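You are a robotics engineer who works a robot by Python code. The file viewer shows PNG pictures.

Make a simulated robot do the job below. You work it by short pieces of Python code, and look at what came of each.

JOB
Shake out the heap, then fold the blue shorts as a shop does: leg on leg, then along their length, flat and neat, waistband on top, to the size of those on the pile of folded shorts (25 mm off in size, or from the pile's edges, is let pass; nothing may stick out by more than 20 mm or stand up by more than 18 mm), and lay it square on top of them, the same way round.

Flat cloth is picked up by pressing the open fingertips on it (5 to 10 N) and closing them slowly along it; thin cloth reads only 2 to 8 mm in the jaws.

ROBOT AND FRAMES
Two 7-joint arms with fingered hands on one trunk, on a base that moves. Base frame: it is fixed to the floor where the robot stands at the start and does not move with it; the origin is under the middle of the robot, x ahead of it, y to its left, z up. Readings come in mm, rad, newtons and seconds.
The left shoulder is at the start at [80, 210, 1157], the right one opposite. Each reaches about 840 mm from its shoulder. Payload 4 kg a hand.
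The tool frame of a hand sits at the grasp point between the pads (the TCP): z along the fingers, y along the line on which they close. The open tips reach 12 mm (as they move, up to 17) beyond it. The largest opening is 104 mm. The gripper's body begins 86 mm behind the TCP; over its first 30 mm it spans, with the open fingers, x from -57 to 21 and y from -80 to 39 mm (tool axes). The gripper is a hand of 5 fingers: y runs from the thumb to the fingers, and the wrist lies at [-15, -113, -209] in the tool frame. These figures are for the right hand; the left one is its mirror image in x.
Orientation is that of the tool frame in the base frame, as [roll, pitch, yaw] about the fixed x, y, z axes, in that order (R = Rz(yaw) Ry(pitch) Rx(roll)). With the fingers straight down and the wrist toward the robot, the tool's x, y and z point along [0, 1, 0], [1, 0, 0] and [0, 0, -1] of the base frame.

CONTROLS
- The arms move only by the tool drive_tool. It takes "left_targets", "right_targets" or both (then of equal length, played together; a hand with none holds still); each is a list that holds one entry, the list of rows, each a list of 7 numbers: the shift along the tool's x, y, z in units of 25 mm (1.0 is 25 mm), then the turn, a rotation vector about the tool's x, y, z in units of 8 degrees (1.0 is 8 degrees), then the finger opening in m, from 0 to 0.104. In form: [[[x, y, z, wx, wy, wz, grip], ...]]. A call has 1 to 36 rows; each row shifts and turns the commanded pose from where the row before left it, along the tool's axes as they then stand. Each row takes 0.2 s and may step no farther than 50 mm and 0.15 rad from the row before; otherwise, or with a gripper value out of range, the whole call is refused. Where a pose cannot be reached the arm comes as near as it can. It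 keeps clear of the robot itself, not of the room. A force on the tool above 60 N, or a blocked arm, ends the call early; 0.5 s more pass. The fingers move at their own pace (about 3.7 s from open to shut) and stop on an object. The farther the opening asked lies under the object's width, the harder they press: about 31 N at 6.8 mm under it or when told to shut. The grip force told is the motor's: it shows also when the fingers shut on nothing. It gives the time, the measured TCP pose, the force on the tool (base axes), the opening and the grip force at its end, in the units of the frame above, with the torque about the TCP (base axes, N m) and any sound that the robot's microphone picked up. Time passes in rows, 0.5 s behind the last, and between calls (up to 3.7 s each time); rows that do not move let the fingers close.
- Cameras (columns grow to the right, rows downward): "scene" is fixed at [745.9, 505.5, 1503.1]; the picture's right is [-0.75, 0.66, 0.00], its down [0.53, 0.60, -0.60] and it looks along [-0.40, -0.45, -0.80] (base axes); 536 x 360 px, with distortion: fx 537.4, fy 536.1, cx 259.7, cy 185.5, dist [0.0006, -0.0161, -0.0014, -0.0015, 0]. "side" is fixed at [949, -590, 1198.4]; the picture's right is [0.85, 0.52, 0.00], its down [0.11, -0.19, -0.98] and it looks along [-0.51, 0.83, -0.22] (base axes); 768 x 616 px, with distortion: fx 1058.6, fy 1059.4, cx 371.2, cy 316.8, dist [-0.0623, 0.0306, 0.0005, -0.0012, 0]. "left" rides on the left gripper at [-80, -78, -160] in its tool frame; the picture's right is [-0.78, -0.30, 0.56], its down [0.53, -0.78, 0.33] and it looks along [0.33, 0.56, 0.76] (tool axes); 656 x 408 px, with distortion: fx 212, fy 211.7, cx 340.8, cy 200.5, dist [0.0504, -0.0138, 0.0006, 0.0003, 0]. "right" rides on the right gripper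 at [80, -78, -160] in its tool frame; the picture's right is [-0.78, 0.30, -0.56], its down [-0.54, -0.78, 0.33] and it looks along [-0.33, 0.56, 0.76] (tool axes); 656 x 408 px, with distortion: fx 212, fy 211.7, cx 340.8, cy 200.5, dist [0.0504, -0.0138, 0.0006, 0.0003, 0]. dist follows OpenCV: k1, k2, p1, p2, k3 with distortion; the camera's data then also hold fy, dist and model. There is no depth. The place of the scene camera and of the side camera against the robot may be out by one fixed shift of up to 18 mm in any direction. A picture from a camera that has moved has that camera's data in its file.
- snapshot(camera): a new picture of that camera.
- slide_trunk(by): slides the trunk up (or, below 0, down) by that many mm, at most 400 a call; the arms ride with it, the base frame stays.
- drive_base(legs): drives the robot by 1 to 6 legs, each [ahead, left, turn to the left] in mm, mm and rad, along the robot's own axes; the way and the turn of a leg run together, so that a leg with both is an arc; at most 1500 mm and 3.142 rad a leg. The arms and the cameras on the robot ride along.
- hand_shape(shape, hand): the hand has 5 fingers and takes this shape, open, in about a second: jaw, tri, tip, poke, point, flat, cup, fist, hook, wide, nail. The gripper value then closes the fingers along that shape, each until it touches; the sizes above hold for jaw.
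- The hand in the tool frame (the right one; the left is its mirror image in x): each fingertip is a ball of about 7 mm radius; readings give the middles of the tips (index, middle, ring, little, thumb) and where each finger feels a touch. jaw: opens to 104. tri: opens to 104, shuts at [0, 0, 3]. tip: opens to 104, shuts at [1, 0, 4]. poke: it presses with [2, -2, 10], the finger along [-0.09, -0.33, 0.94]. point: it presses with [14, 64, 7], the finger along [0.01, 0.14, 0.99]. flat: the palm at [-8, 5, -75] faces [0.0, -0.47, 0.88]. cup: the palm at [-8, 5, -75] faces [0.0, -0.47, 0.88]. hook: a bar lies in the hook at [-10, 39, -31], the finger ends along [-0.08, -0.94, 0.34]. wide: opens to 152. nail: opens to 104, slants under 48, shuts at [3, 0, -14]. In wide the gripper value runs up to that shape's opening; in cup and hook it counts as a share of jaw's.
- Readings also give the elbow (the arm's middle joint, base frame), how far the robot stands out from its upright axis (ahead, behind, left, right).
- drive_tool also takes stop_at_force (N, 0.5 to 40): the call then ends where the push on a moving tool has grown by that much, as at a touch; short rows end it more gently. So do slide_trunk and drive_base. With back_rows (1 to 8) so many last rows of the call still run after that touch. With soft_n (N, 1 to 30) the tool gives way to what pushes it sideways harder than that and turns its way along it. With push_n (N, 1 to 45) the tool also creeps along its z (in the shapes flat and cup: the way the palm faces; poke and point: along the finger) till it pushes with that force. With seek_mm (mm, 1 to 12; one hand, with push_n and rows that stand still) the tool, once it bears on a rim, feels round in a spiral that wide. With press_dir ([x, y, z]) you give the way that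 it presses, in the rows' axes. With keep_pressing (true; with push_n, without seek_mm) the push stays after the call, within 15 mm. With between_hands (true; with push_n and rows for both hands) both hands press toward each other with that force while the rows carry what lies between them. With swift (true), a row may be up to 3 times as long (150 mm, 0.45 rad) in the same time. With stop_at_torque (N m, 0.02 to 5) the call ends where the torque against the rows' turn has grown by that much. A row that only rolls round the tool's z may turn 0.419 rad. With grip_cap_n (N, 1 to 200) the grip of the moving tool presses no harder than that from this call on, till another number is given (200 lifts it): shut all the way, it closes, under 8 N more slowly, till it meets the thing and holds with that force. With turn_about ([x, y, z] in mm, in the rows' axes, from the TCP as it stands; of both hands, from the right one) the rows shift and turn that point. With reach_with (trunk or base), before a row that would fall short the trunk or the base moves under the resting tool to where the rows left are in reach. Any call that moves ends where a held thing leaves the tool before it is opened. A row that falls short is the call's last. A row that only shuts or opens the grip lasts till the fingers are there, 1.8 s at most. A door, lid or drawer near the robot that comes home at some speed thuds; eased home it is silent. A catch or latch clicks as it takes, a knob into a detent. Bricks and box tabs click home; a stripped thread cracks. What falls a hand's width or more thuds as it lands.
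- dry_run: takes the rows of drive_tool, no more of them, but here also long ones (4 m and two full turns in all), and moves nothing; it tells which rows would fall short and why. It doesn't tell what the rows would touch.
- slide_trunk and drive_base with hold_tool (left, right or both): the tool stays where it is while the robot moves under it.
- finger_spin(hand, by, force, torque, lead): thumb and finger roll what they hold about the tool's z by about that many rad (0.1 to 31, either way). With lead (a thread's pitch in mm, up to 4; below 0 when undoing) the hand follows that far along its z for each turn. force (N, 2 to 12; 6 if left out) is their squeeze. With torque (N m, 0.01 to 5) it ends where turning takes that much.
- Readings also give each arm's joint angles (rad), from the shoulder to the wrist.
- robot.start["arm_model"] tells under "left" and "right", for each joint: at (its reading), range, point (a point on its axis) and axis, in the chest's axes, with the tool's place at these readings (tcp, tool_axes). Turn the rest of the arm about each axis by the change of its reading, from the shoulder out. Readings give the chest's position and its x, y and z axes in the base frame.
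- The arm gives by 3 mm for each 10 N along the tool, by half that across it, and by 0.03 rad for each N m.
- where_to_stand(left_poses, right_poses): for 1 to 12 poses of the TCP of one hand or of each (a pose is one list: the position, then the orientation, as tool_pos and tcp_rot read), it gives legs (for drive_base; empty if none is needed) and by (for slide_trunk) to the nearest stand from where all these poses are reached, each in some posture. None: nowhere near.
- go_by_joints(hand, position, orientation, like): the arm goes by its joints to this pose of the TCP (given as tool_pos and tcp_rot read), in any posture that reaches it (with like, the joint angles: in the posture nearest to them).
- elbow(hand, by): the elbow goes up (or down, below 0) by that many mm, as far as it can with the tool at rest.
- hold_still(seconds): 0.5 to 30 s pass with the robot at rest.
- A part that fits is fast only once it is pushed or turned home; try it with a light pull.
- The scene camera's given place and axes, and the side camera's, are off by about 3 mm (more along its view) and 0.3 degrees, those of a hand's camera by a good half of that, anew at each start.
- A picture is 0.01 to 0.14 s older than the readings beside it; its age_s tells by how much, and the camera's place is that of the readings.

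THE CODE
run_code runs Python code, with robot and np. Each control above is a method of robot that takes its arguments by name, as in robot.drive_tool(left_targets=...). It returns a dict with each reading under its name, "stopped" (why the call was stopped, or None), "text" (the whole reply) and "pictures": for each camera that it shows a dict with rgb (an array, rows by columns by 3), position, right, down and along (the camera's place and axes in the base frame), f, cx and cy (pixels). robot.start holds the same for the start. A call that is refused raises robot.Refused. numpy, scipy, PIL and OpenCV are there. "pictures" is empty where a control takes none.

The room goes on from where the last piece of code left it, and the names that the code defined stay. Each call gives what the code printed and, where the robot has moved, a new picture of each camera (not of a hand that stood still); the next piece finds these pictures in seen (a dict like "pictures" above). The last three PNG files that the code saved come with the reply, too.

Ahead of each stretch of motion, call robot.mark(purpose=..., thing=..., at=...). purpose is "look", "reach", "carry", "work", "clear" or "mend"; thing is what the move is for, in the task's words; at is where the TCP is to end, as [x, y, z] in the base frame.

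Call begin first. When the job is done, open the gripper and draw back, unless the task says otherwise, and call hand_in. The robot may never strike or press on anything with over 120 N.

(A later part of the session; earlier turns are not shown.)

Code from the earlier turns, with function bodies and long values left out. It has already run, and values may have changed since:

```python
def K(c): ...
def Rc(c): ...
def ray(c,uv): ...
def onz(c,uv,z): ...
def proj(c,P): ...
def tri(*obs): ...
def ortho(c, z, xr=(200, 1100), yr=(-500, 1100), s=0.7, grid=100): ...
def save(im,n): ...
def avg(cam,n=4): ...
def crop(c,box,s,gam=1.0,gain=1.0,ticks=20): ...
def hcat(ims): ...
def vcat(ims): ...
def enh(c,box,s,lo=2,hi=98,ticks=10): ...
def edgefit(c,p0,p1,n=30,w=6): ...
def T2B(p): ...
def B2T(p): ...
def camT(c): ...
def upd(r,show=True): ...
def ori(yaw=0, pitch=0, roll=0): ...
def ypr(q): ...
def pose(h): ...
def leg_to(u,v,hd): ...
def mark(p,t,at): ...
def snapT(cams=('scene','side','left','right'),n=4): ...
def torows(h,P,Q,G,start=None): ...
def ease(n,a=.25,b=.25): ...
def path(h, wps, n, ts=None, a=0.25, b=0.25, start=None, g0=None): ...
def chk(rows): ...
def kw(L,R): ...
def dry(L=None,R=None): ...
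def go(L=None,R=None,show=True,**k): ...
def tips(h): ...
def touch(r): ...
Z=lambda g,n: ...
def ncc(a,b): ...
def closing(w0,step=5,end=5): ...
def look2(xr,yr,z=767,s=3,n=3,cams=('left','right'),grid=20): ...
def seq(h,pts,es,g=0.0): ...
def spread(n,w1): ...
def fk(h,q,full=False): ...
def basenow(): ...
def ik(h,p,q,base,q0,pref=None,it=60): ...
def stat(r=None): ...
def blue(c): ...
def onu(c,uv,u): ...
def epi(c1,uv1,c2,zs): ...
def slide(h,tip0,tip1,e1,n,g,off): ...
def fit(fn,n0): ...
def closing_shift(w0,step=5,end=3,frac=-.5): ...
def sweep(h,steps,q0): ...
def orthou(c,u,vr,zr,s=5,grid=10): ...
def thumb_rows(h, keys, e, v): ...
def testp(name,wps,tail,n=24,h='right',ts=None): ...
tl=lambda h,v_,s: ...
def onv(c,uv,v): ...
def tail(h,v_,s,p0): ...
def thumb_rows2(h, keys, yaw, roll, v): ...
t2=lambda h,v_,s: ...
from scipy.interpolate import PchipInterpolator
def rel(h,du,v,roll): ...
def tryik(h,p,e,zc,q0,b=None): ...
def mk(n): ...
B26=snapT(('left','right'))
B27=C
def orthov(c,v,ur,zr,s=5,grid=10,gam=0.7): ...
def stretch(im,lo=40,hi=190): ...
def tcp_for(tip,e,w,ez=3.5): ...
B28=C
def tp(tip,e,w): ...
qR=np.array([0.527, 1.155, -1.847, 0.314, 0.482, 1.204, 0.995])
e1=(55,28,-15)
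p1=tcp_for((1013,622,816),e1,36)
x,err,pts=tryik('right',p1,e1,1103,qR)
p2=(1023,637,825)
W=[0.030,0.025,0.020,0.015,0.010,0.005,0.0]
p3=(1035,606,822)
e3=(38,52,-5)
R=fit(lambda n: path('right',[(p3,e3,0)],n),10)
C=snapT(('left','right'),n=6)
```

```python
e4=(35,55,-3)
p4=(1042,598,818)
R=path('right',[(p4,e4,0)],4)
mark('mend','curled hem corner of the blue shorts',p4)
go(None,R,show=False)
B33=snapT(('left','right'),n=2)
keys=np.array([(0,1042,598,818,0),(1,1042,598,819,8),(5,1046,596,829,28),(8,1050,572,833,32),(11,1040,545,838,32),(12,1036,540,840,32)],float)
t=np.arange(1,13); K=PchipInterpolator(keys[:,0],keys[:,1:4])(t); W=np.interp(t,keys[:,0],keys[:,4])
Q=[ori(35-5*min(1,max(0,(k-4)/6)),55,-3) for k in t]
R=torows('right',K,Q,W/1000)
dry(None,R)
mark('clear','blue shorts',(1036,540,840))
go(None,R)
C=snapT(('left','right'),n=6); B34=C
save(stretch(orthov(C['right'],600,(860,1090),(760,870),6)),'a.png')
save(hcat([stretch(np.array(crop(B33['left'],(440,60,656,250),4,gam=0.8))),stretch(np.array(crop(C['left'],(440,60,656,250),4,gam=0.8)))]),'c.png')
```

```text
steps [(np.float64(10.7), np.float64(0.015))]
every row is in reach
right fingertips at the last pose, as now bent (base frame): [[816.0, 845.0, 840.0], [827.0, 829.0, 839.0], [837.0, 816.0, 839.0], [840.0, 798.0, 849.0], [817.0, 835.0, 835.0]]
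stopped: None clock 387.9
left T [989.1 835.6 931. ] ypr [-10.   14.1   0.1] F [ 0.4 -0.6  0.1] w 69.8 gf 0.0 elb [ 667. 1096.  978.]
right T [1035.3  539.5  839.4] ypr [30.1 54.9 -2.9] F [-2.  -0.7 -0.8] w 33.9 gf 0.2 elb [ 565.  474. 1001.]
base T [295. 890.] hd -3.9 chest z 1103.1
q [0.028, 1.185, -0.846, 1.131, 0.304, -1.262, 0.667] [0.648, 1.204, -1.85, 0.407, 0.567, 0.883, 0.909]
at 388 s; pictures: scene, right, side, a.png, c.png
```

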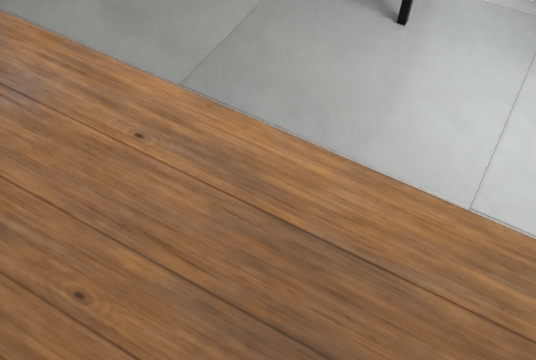

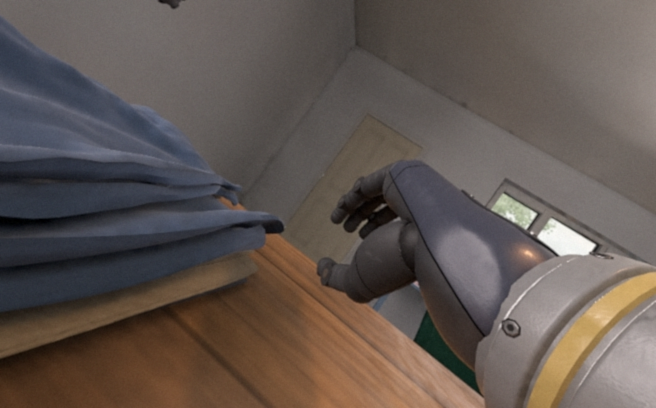

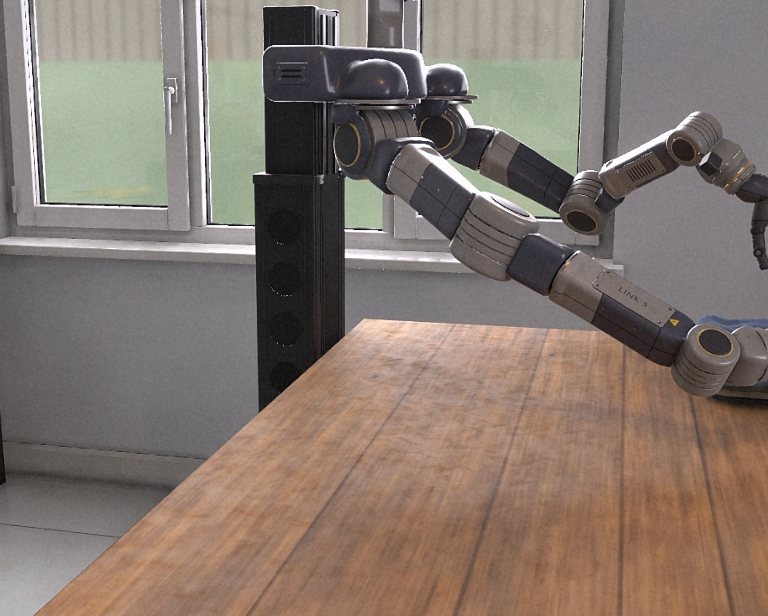

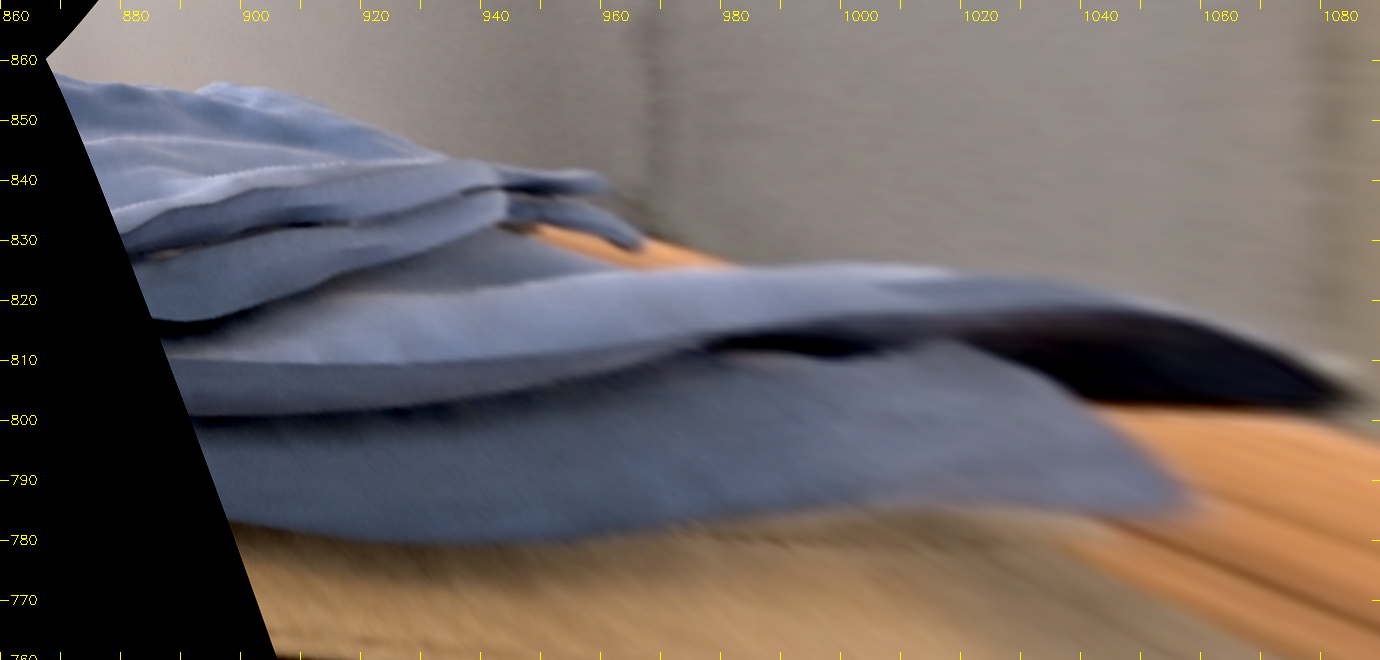

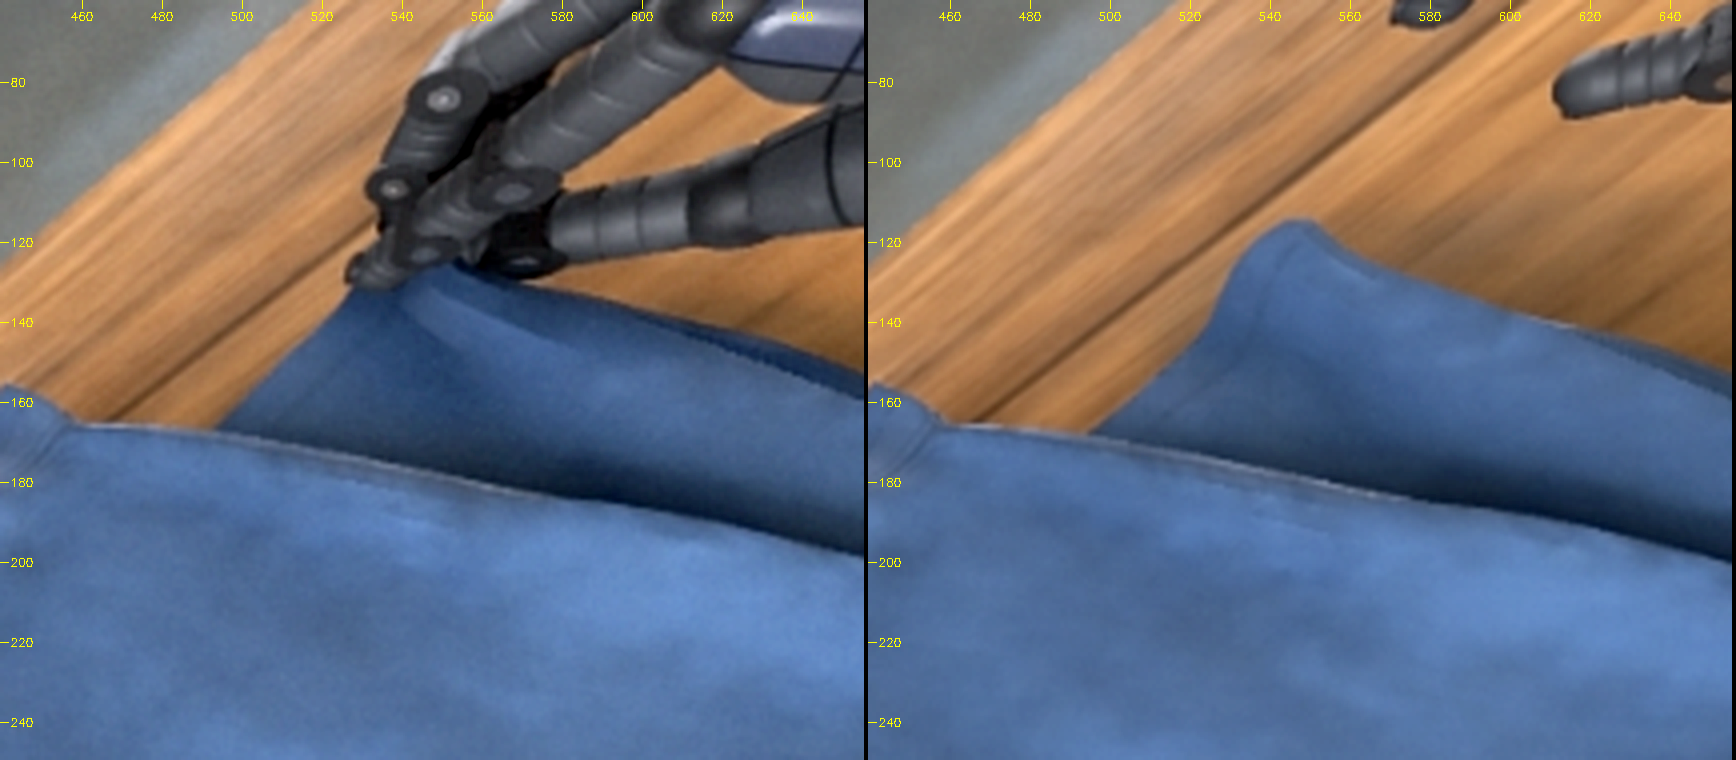

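```python
C=B34
print('A tip',tri((C['right'],(283,228)),(C['left'],(547,115))))
print('band corner',tri((C['right'],(241,189)),(C['left'],(443,157))))
save(hcat([ortho(C['left'],820,(820,1160),(540,920),2.6,20),ortho(C['left'],793,(820,1160),(540,920),2.6,20)]),'b.png')
save(hcat([ortho(B26['left'],822,(800,1160),(540,920),2.6,20),ortho(B26['left'],793,(800,1160),(540,920),2.6,20)]),'c.png')
save(stretch(np.array(crop(C['right'],(100,80,320,300),5,gam=0.7))),'a.png')
print(B26['left']['position'])
```

```text
Traceback (most recent call last):
  File "code166", line 2, in <module>
    print('A tip',tri((C['right'],(283,228)),(C['left'],(547,115))))
                  ~~~^^^^^^^^^^^^^^^^^^^^^^^^^^^^^^^^^^^^^^^^^^^^^^
  File "code2", line 22, in tri
    o,d=ray(c,uv);M=np.eye(3)-np.outer(d,d);A+=M;b+=M@o;rs.append((o,M))
        ~~~^^^^^^
  File "code2", line 6, in ray
    p=cv2.undistortPointsIter(np.array([[uv]],float),K(c),np.array(c['dist'],float),None,None,(3,100,1e-9))[0,0]
                                                     ~^^^
TypeError: 'numpy.ndarray' object is not callable
at 388 s; pictures: none, as the robot has not moved
```

```python
def K(c): return np.array([[c['f'],0,c['cx']],[0,c.get('fy',c['f']),c['cy']],[0,0,1]],float)
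C=B34
print(C['left'].keys())
print('chk',tri((B28['right'],(339,261)),(B27['right'],(278,170))))
print('A tip',tri((C['right'],(283,228)),(C['left'],(547,115))))
print('band corner',tri((C['right'],(241,189)),(C['left'],(443,157))))
save(hcat([ortho(C['left'],820,(820,1160),(540,920),2.6,20),ortho(C['left'],793,(820,1160),(540,920),2.6,20)]),'b.png')
save(hcat([ortho(B26['left'],822,(800,1160),(540,920),2.6,20),ortho(B26['left'],793,(800,1160),(540,920),2.6,20)]),'c.png')
save(stretch(np.array(crop(C['right'],(100,80,320,300),5,gam=0.7))),'a.png')
print(B26['left']['position'])
```

```text
dict_keys(['position', 'right', 'down', 'along', 'f', 'cx', 'cy', 'fy', 'dist', 'model', 'age_s', 'rgb'])
chk (array([1030.1,  600.2,  817.9]), [0.1, 0.1])
A tip (array([1046.8,  589. ,  816.9]), [1.8, 1.8])
band corner (array([1107.9,  685.4,  808.3]), [0.5, 0.5])
[ 862.67830707  776.0854196  1207.7       ]
at 388 s; pictures: b.png, c.png, a.png
```

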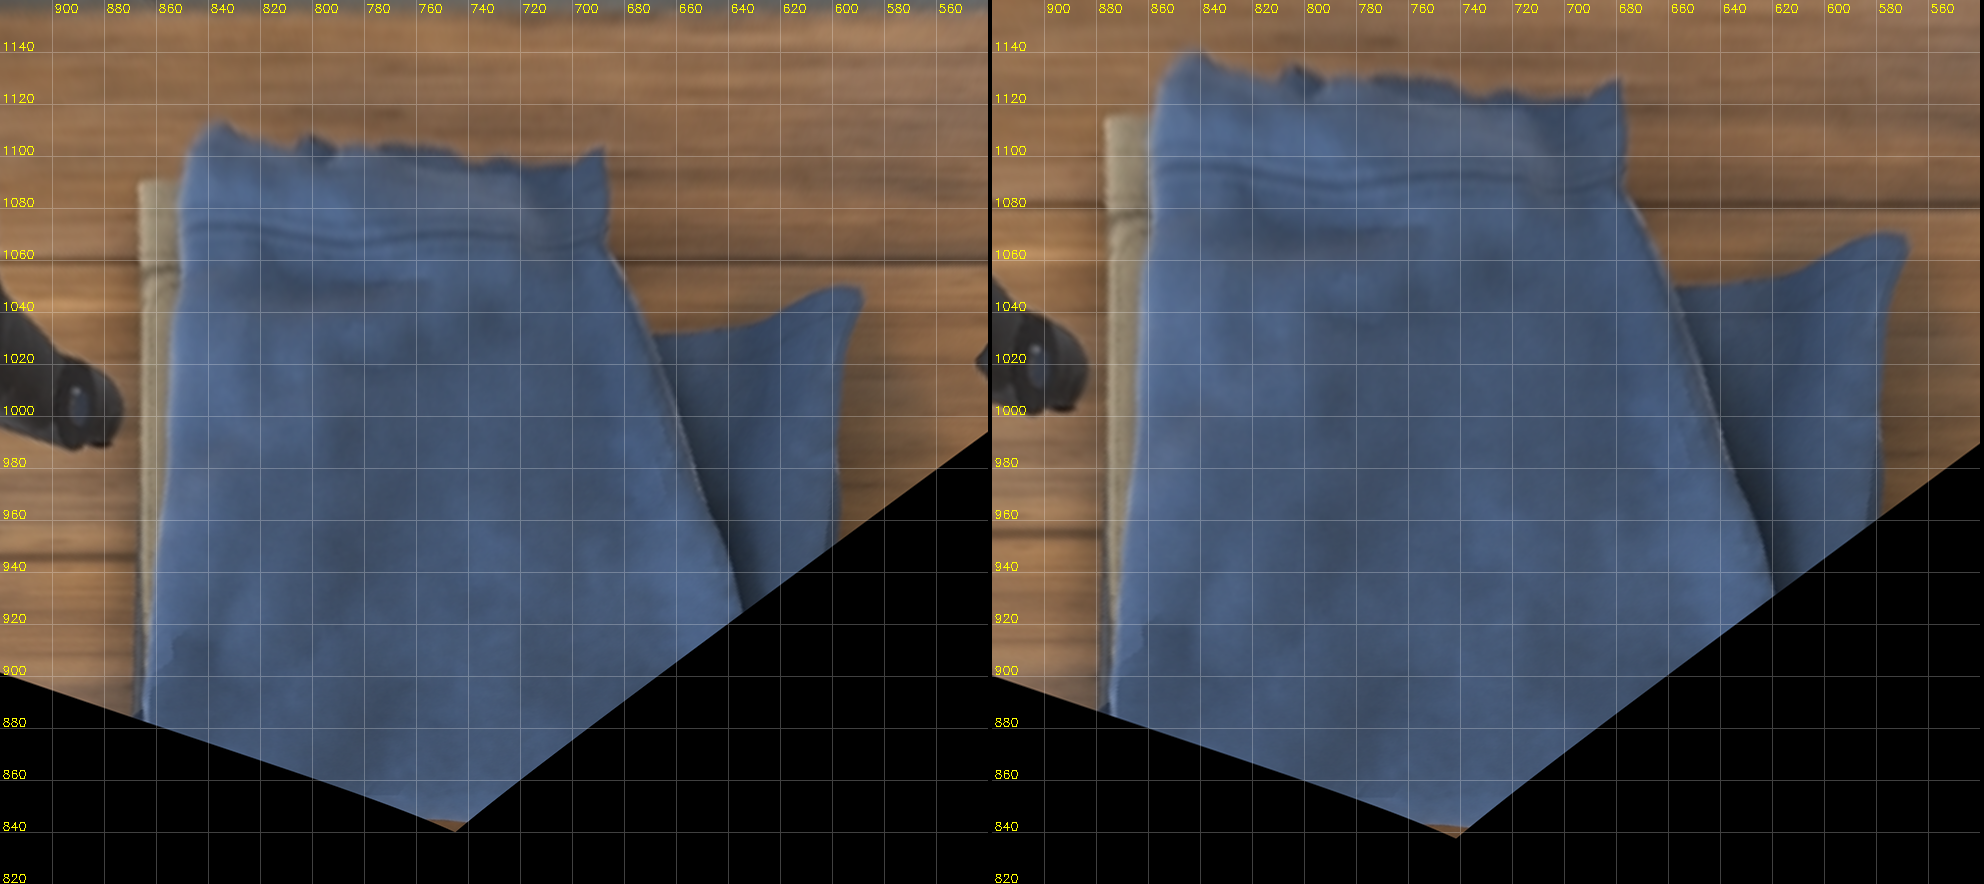

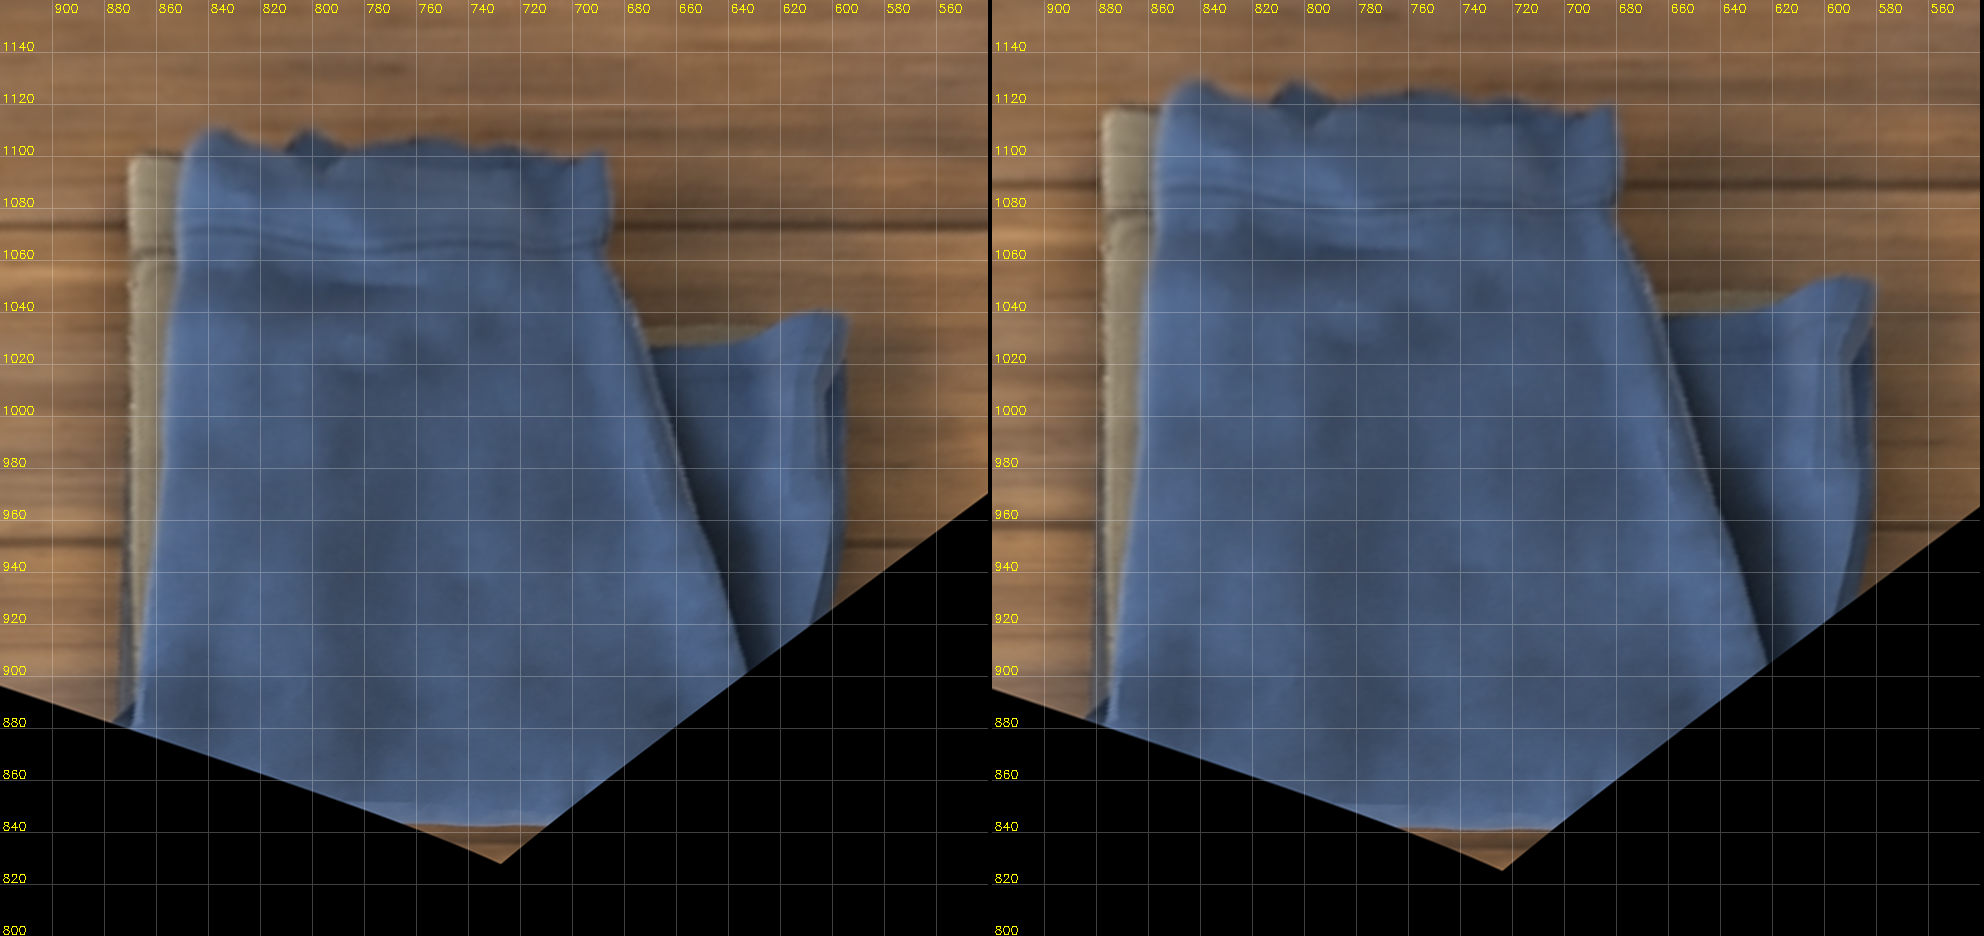

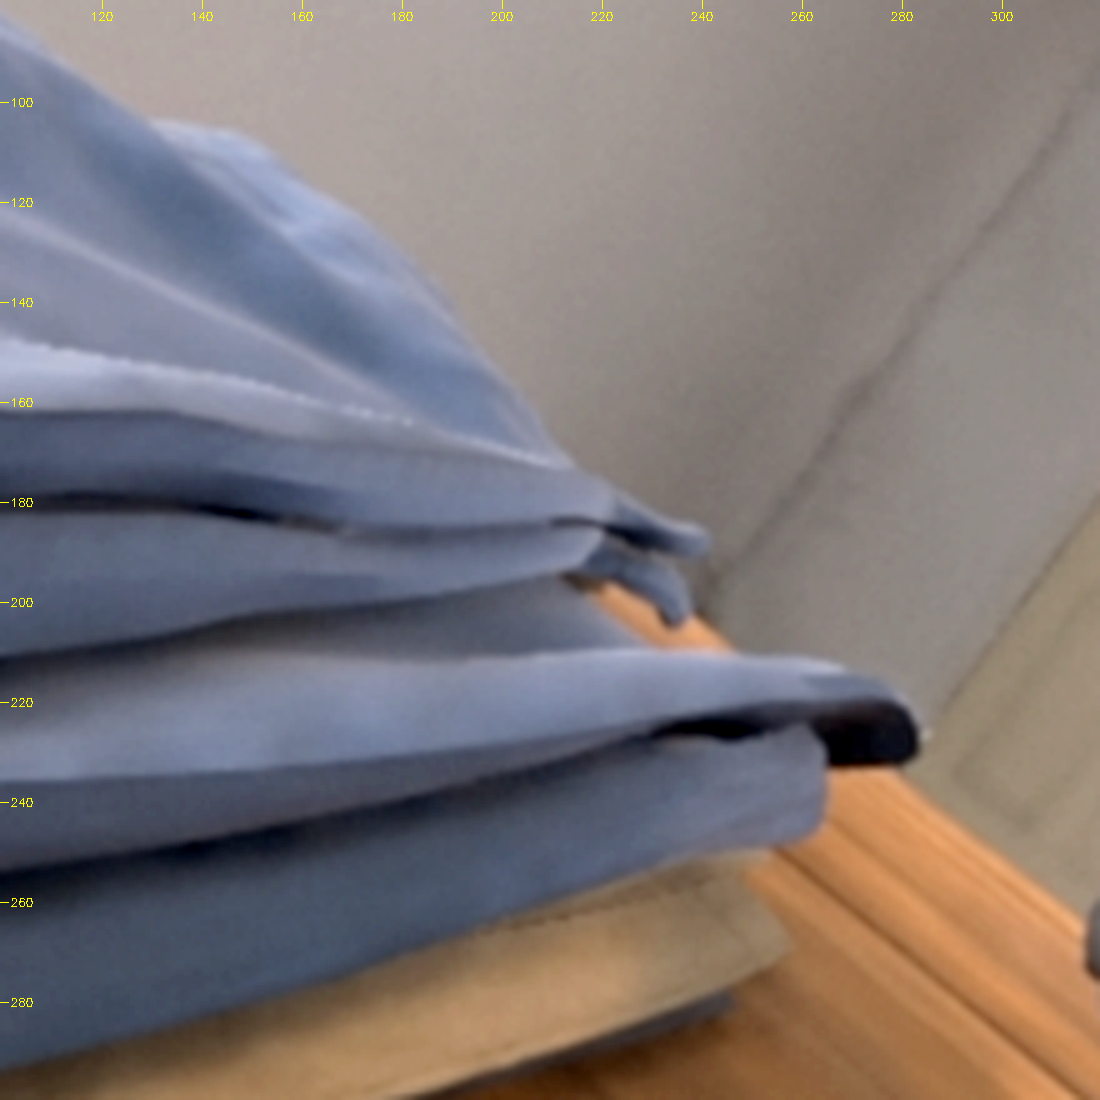

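```python
save(stretch(np.array(crop(B34['left'],(180,100,400,408),3.5,gam=0.8))),'a.png')
print([onz(B34['left'],p,0).round() for p in ((283,310),(286,400),(305,155),(355,105))])
save(stretch(np.array(crop(B26['right'],(130,150,250,260),9,gam=0.7))),'b.png')
print([onz(B26['right'],p,z).round() for p,z in (((185,222),790),((194,212),790),((224,198),810),((224,210),800))])
qL=np.array([0.028, 1.185, -0.846, 1.131, 0.304, -1.262, 0.667])
for p,e in (((1060,900,835),(-50,55,0)),((1085,845,830),(-50,55,0)),((1085,845,830),(-60,58,0)),((1090,870,835),(-50,55,0)),((1090,910,835),(-50,55,0)),((1090,910,835),(-60,58,0))):
    x_,err,pts=tryik('left',p,e,1103,qL)
    print(p,e,'err',round(err,1),x_.round(2),'elb',pts[3].round(),'wr',pts[5].round())
```

```text
[array([1713., 1890.,    0.]), array([1240., 1912.,    0.]), array([3429., 1293.,    0.]), array([3445.,  434.,    0.])]
[array([1044.,  675.,  790.]), array([1065.,  690.,  790.]), array([1107.,  692.,  810.]), array([1100.,  676.,  800.])]
(1060, 900, 835) (-50, 55, 0) err 0.5 [ 0.26  1.25 -2.16  0.41  1.03  0.85  0.8 ] elb [ 673. 1160. 1020.] wr [ 919. 1091.  862.]
(1085, 845, 830) (-50, 55, 0) err 6.4 [-0.01  1.16 -2.09  0.03  0.96  0.86  0.96] elb [ 672. 1083.  993.] wr [ 938. 1035.  860.]
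(1085, 845, 830) (-60, 58, 0) err 35.2 [ 0.02  1.17 -2.25  0.03  1.04  1.01  1.01] elb [ 674. 1090.  998.] wr [ 940. 1053.  863.]
(1090, 870, 835) (-50, 55, 0) err 7.1 [ 0.03  1.17 -2.17  0.03  1.    0.89  0.99] elb [ 674. 1095.  998.] wr [ 942. 1059.  866.]
(1090, 910, 835) (-50, 55, 0) err 6.5 [ 0.1   1.17 -2.24  0.03  1.03  0.95  1.02] elb [ 674. 1114.  999.] wr [ 943. 1099.  865.]
(1090, 910, 835) (-60, 58, 0) err 36.8 [ 0.13  1.18 -2.3   0.03  1.03  1.09  1.06] elb [ 674. 1121. 1001.] wr [ 943. 1114.  868.]
at 388 s; pictures: a.png, b.png
```

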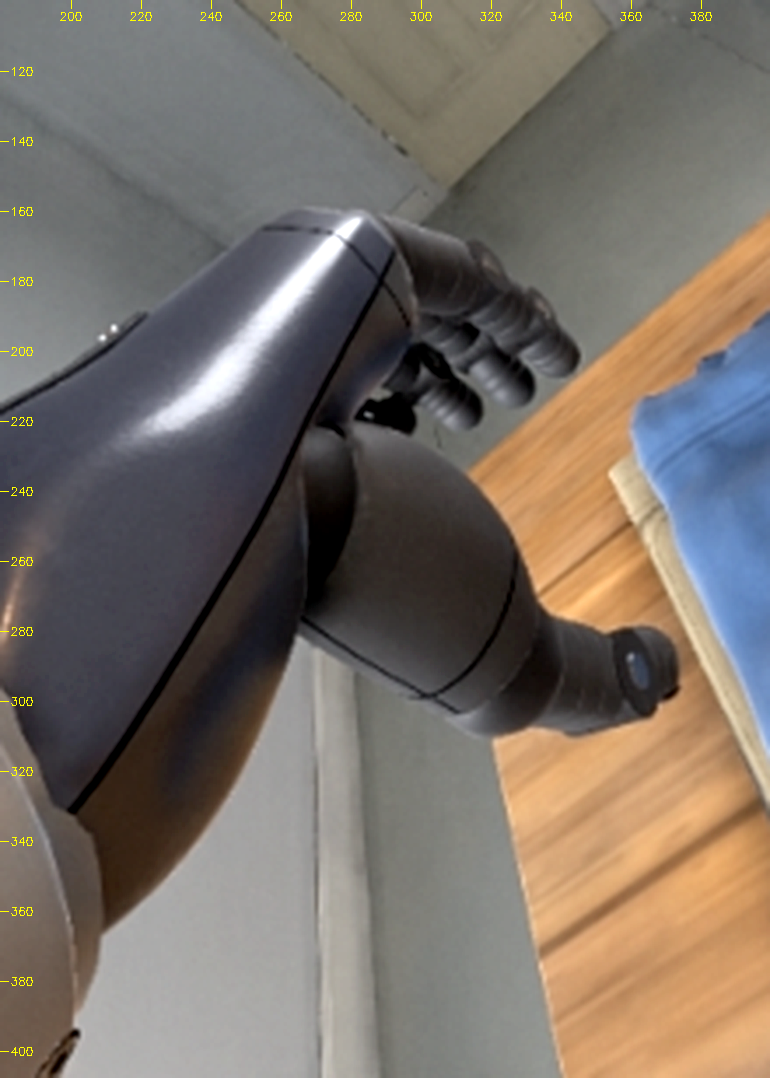

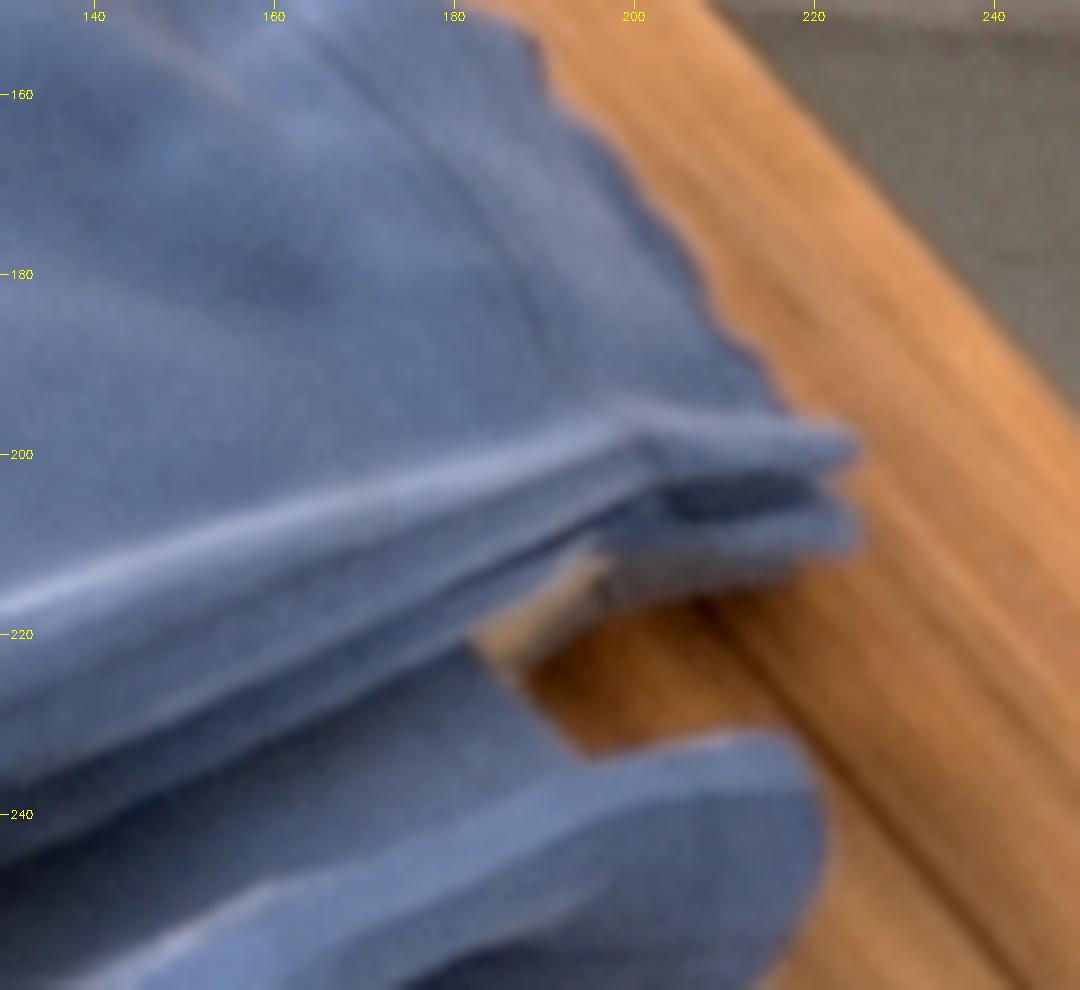

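```python
eL=(-44,52,0); pL=tcp_for((1040,905,815),eL,52); print(pL.round())
L=fit(lambda n: path('left',[((1015,890,895),(-28,34,0),60),(tuple(pL),eL,52)],n),13)
dry(L,None)
mark('reach','waistband of the blue shorts',tuple(pL))
go(L,None)
C=snapT(('left','right'),n=8); B35=C
save(stretch(orthov(C['left'],855,(830,1140),(760,870),5.5)),'a.png')
save(stretch(np.array(crop(C['left'],(320,100,656,320),4.5,gam=0.8))),'c.png')
print(C['left']['position'], tips('left').round())
```

```text
[1053.  892.  844.]
steps [(np.float64(15.6), np.float64(0.092))]
every row is in reach
left fingertips at the last pose, as now bent (base frame): [[747.0, 1157.0, 875.0], [754.0, 1172.0, 875.0], [759.0, 1189.0, 878.0], [756.0, 1206.0, 886.0], [702.0, 1186.0, 809.0]]
stopped: None clock 391.6
left T [1053.8  891.9  844.1] ypr [-43.8  52.1  -0.2] F [ 2.3 -0.1 -0.6] w 51.1 gf 0.1 elb [ 664. 1201. 1029.]
right T [1035.5  540.   839.6] ypr [30.1 54.9 -2.9] F [-1.6 -0.4 -1.1] w 33.9 gf 0.1 elb [ 564.  473. 1000.]
base T [295. 890.] hd -3.9 chest z 1101.9
q [0.386, 1.295, -1.998, 0.745, 1.086, 0.56, 0.529] [0.649, 1.206, -1.85, 0.412, 0.565, 0.88, 0.911]
[872.79527238 954.61689305 881.7       ] [[1067.  872.  869.]
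 [1078.  883.  868.]
 [1088.  897.  871.]
 [1092.  914.  880.]
 [1041.  904.  815.]]
at 392 s; pictures: scene, left, side, a.png, c.png
```

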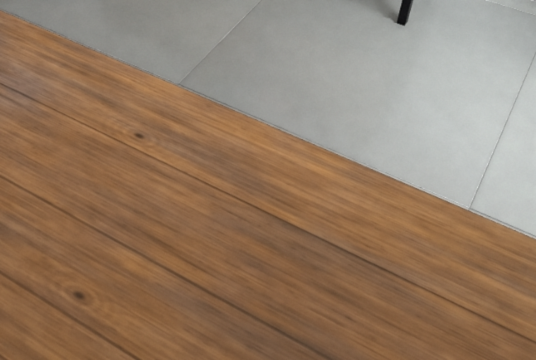

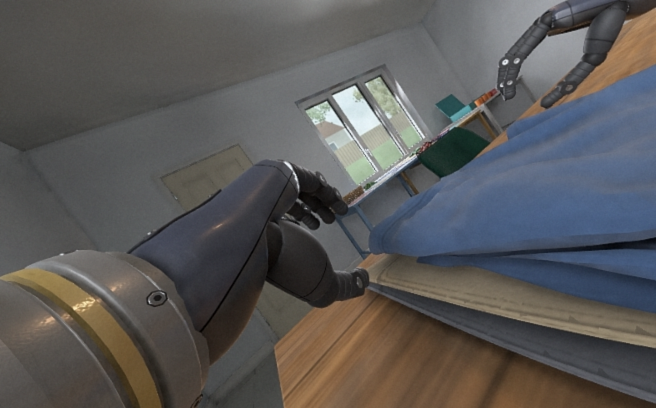

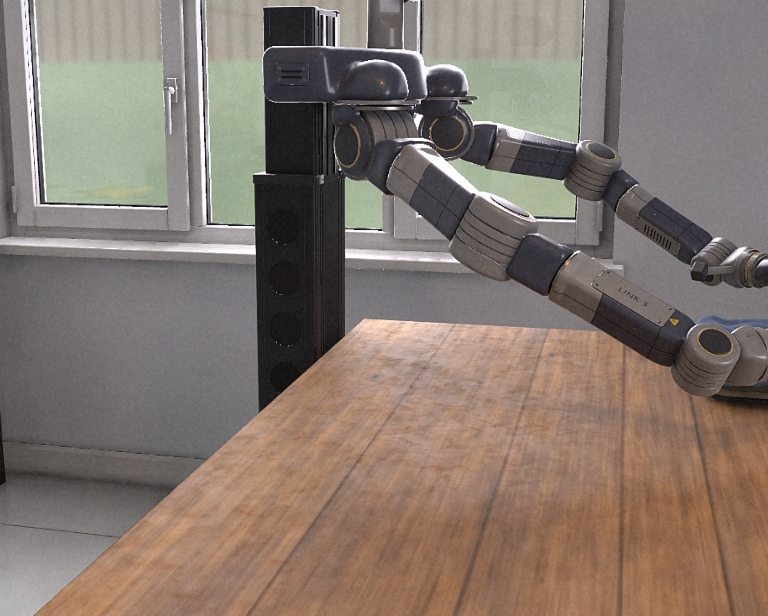

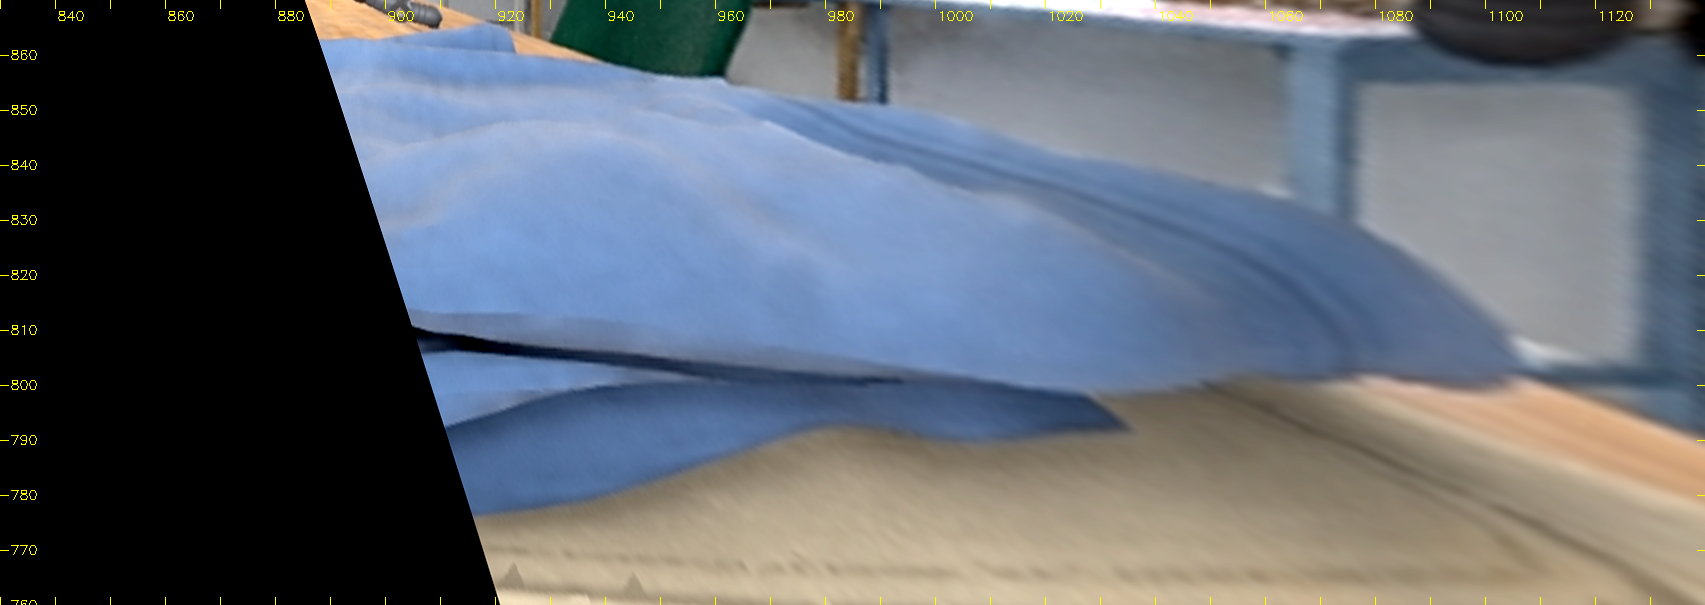

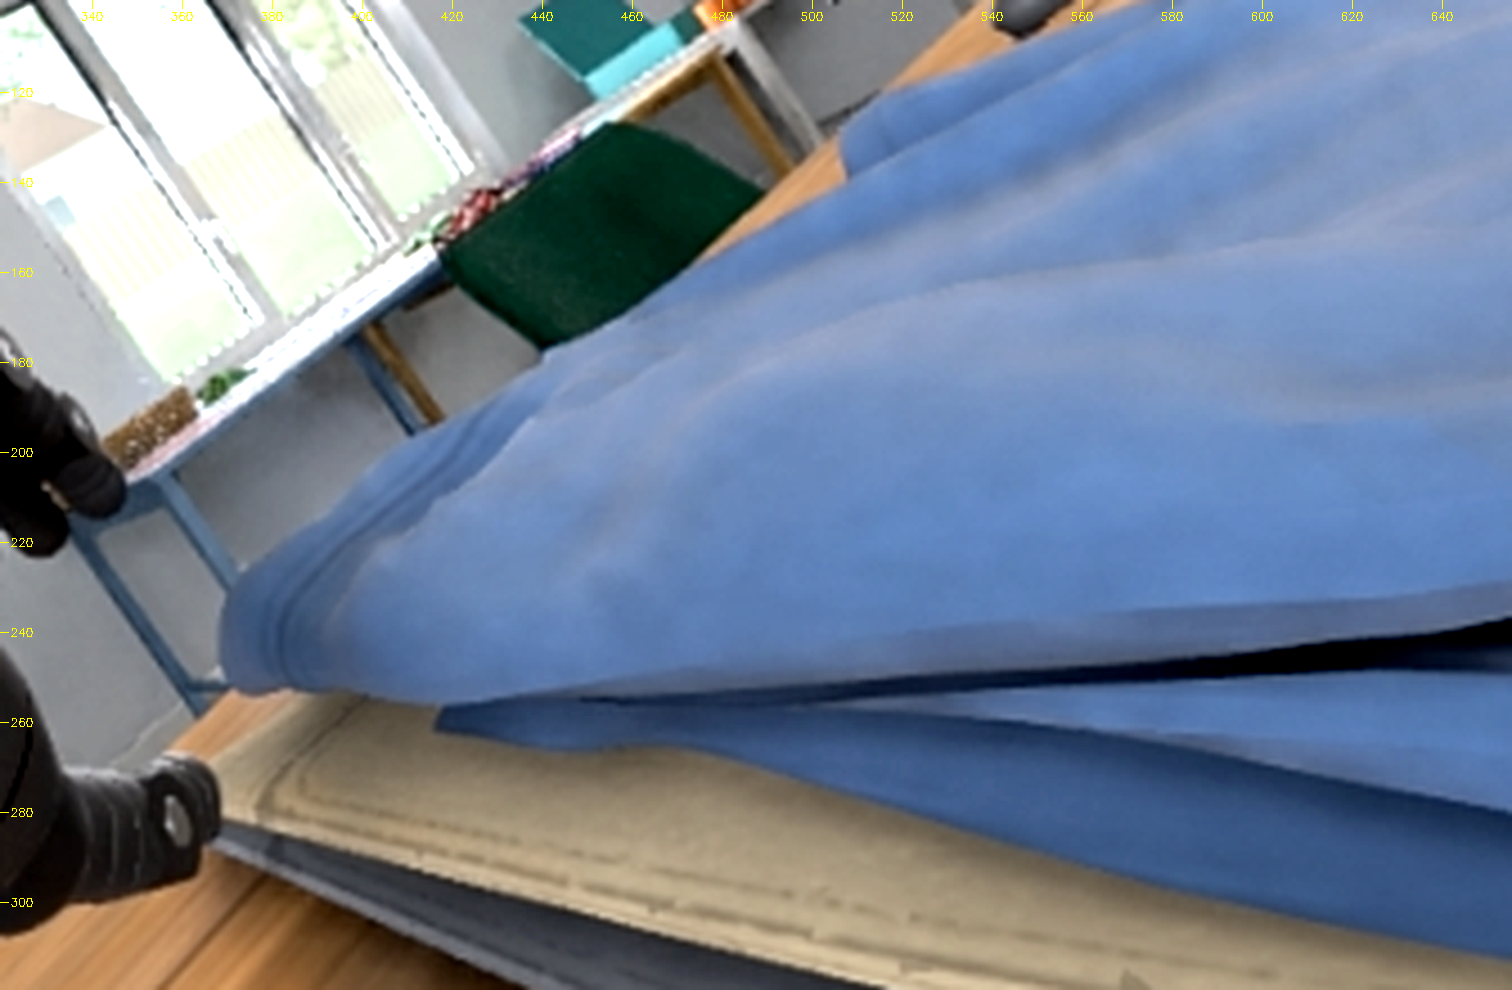

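```python
qL=np.array([0.386, 1.295, -1.998, 0.745, 1.086, 0.56, 0.529])
C=B35
print('inner hem',onz(C['left'],(417,261),795).round(),'pile edge',onv(C['left'],(420,293),877).round(),onv(C['left'],(377,283),877).round())
print('band stitch',tri((C['left'],(380,245)),(B34['left'],(368,243))))
print('pile stitch',tri((C['left'],(377,281)),(B34['left'],(362,250))))
for tip,e in (((1078,830,800),(-44,52,0)),((1074,828,800),(-44,54,0)),((1074,828,800),(-46,54,0)),((1085,850,812),(-44,52,0))):
    for w in (46,4):
        p=tcp_for(tip,e,w); x_,err,pts=tryik('left',p,e,1102,qL)
        print(tip,e,w,p.round(),'err',round(err,1),x_.round(2),'wr',pts[5].round(),'cam',(p+ori(*e).apply([-80,-78,-160])).round())
save(stretch(np.array(crop(B34['left'],(340,190,440,290),9,gam=0.8))),'a.png')
```

```text
inner hem [1030.  857.  795.] pile edge [1021.  877.  780.] [1091.  877.  778.]
band stitch (array([1067.7,  856.1,  811.9]), [3.0, 3.0])
pile stitch (array([1084.3,  878. ,  782.5]), [0.0, 0.0])
(1078, 830, 800) (-44, 52, 0) 46 [1090.  818.  827.] err 0.6 [-0.04  1.19 -2.05  0.14  1.05  0.66  0.83] wr [931. 992. 867.] cam [909. 882. 864.]
(1078, 830, 800) (-44, 52, 0) 4 [1081.  827.  810.] err 0.3 [ 0.    1.17 -2.03  0.2   1.06  0.67  0.76] wr [ 922. 1001.  850.] cam [900. 891. 847.]
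(1074, 828, 800) (-44, 54, 0) 46 [1085.  817.  828.] err 0.4 [-0.02  1.18 -2.01  0.18  1.07  0.67  0.75] wr [926. 992. 859.] cam [904. 881. 858.]
(1074, 828, 800) (-44, 54, 0) 4 [1076.  826.  811.] err 0.2 [ 0.01  1.16 -1.99  0.22  1.08  0.69  0.7 ] wr [ 917. 1000.  842.] cam [895. 890. 841.]
(1074, 828, 800) (-46, 54, 0) 46 [1085.  817.  828.] err 0.2 [-0.07  1.16 -2.06  0.06  1.03  0.74  0.87] wr [932. 997. 859.] cam [906. 887. 858.]
(1074, 828, 800) (-46, 54, 0) 4 [1076.  826.  811.] err 0.6 [-0.03  1.14 -2.04  0.12  1.04  0.75  0.8 ] wr [ 923. 1006.  842.] cam [897. 896. 841.]
(1085, 850, 812) (-44, 52, 0) 46 [1097.  838.  839.] err 0.4 [ 0.01  1.22 -2.09  0.17  1.03  0.67  0.87] wr [ 938. 1012.  879.] cam [916. 902. 876.]
(1085, 850, 812) (-44, 52, 0) 4 [1088.  847.  822.] err 0.2 [ 0.05  1.2  -2.07  0.22  1.04  0.68  0.8 ] wr [ 929. 1021.  862.] cam [907. 911. 859.]
at 392 s; pictures: a.png
```

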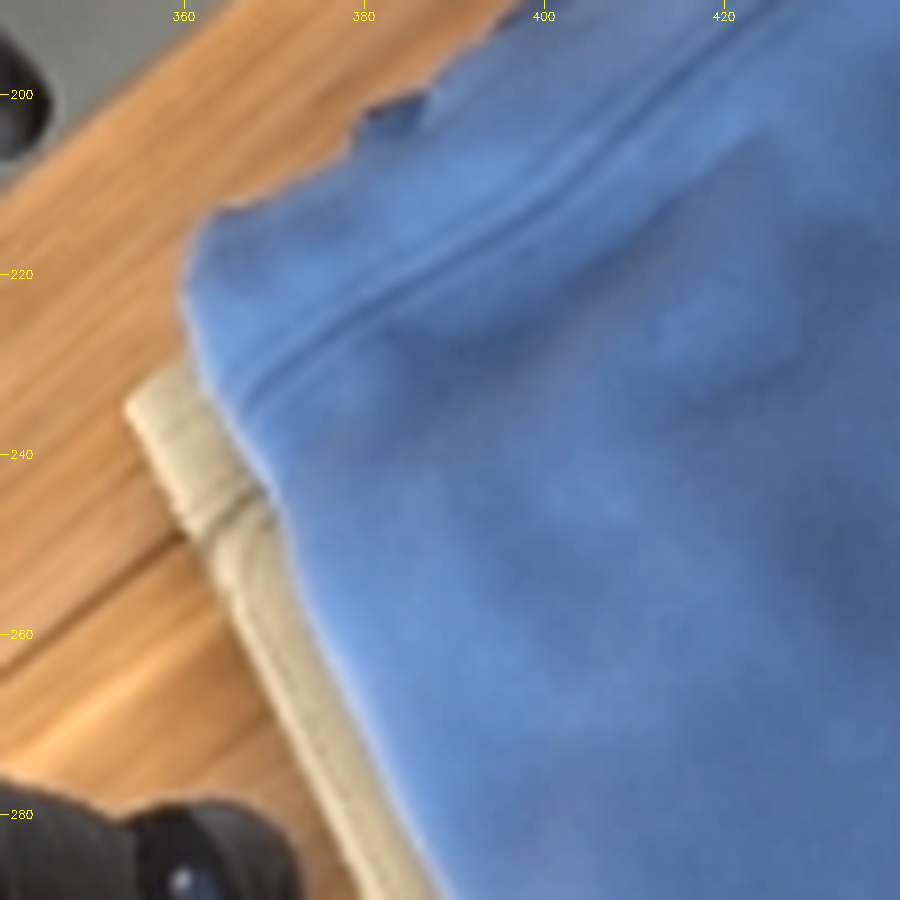

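```python
L=fit(lambda n: path('left',[tp((1043,884,801),eL,48),tp((1058,858,796),eL,46),tp((1078,831,796),eL,46)],n),12)
dry(L,None)
mark('reach','waistband of the blue shorts',tuple(tcp_for((1078,831,796),eL,46)))
go(L,None)
C=snapT(('left','right'),n=6); B36=C
save(stretch(np.array(crop(C['left'],(270,160,470,320),6,gam=0.8))),'c.png')
save(hcat([stretch(np.array(crop(B35['right'],(100,60,280,220),4.5,gam=0.8))),stretch(np.array(crop(C['right'],(100,60,280,220),4.5,gam=0.8)))]),'a.png')
print(tips('left').round())
```

```text
steps [(np.float64(10.3), np.float64(0.001))]
every row is in reach
left fingertips at the last pose, as now bent (base frame): [[799.0, 1102.0, 847.0], [806.0, 1117.0, 847.0], [811.0, 1133.0, 850.0], [809.0, 1150.0, 860.0], [764.0, 1125.0, 795.0]]
stopped: None clock 395.1
left T [1089.   818.3  823.3] ypr [-43.8  52.   -0.1] F [ 1.8 -1.  -0.7] w 45.2 gf 0.0 elb [ 676. 1087. 1001.]
right T [1035.5  539.8  839.5] ypr [30.1 54.9 -2.9] F [-1.7 -0.4 -1.1] w 33.9 gf 0.0 elb [ 564.  473. 1000.]
base T [295. 890.] hd -3.9 chest z 1101.9
q [-0.012, 1.201, -2.0, 0.208, 1.028, 0.632, 0.773] [0.651, 1.208, -1.85, 0.414, 0.565, 0.88, 0.911]
[[1101.  799.  844.]
 [1112.  812.  844.]
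 [1122.  826.  847.]
 [1125.  842.  857.]
 [1077.  830.  797.]]
at 395 s; pictures: scene, left, side, c.png, a.png
```

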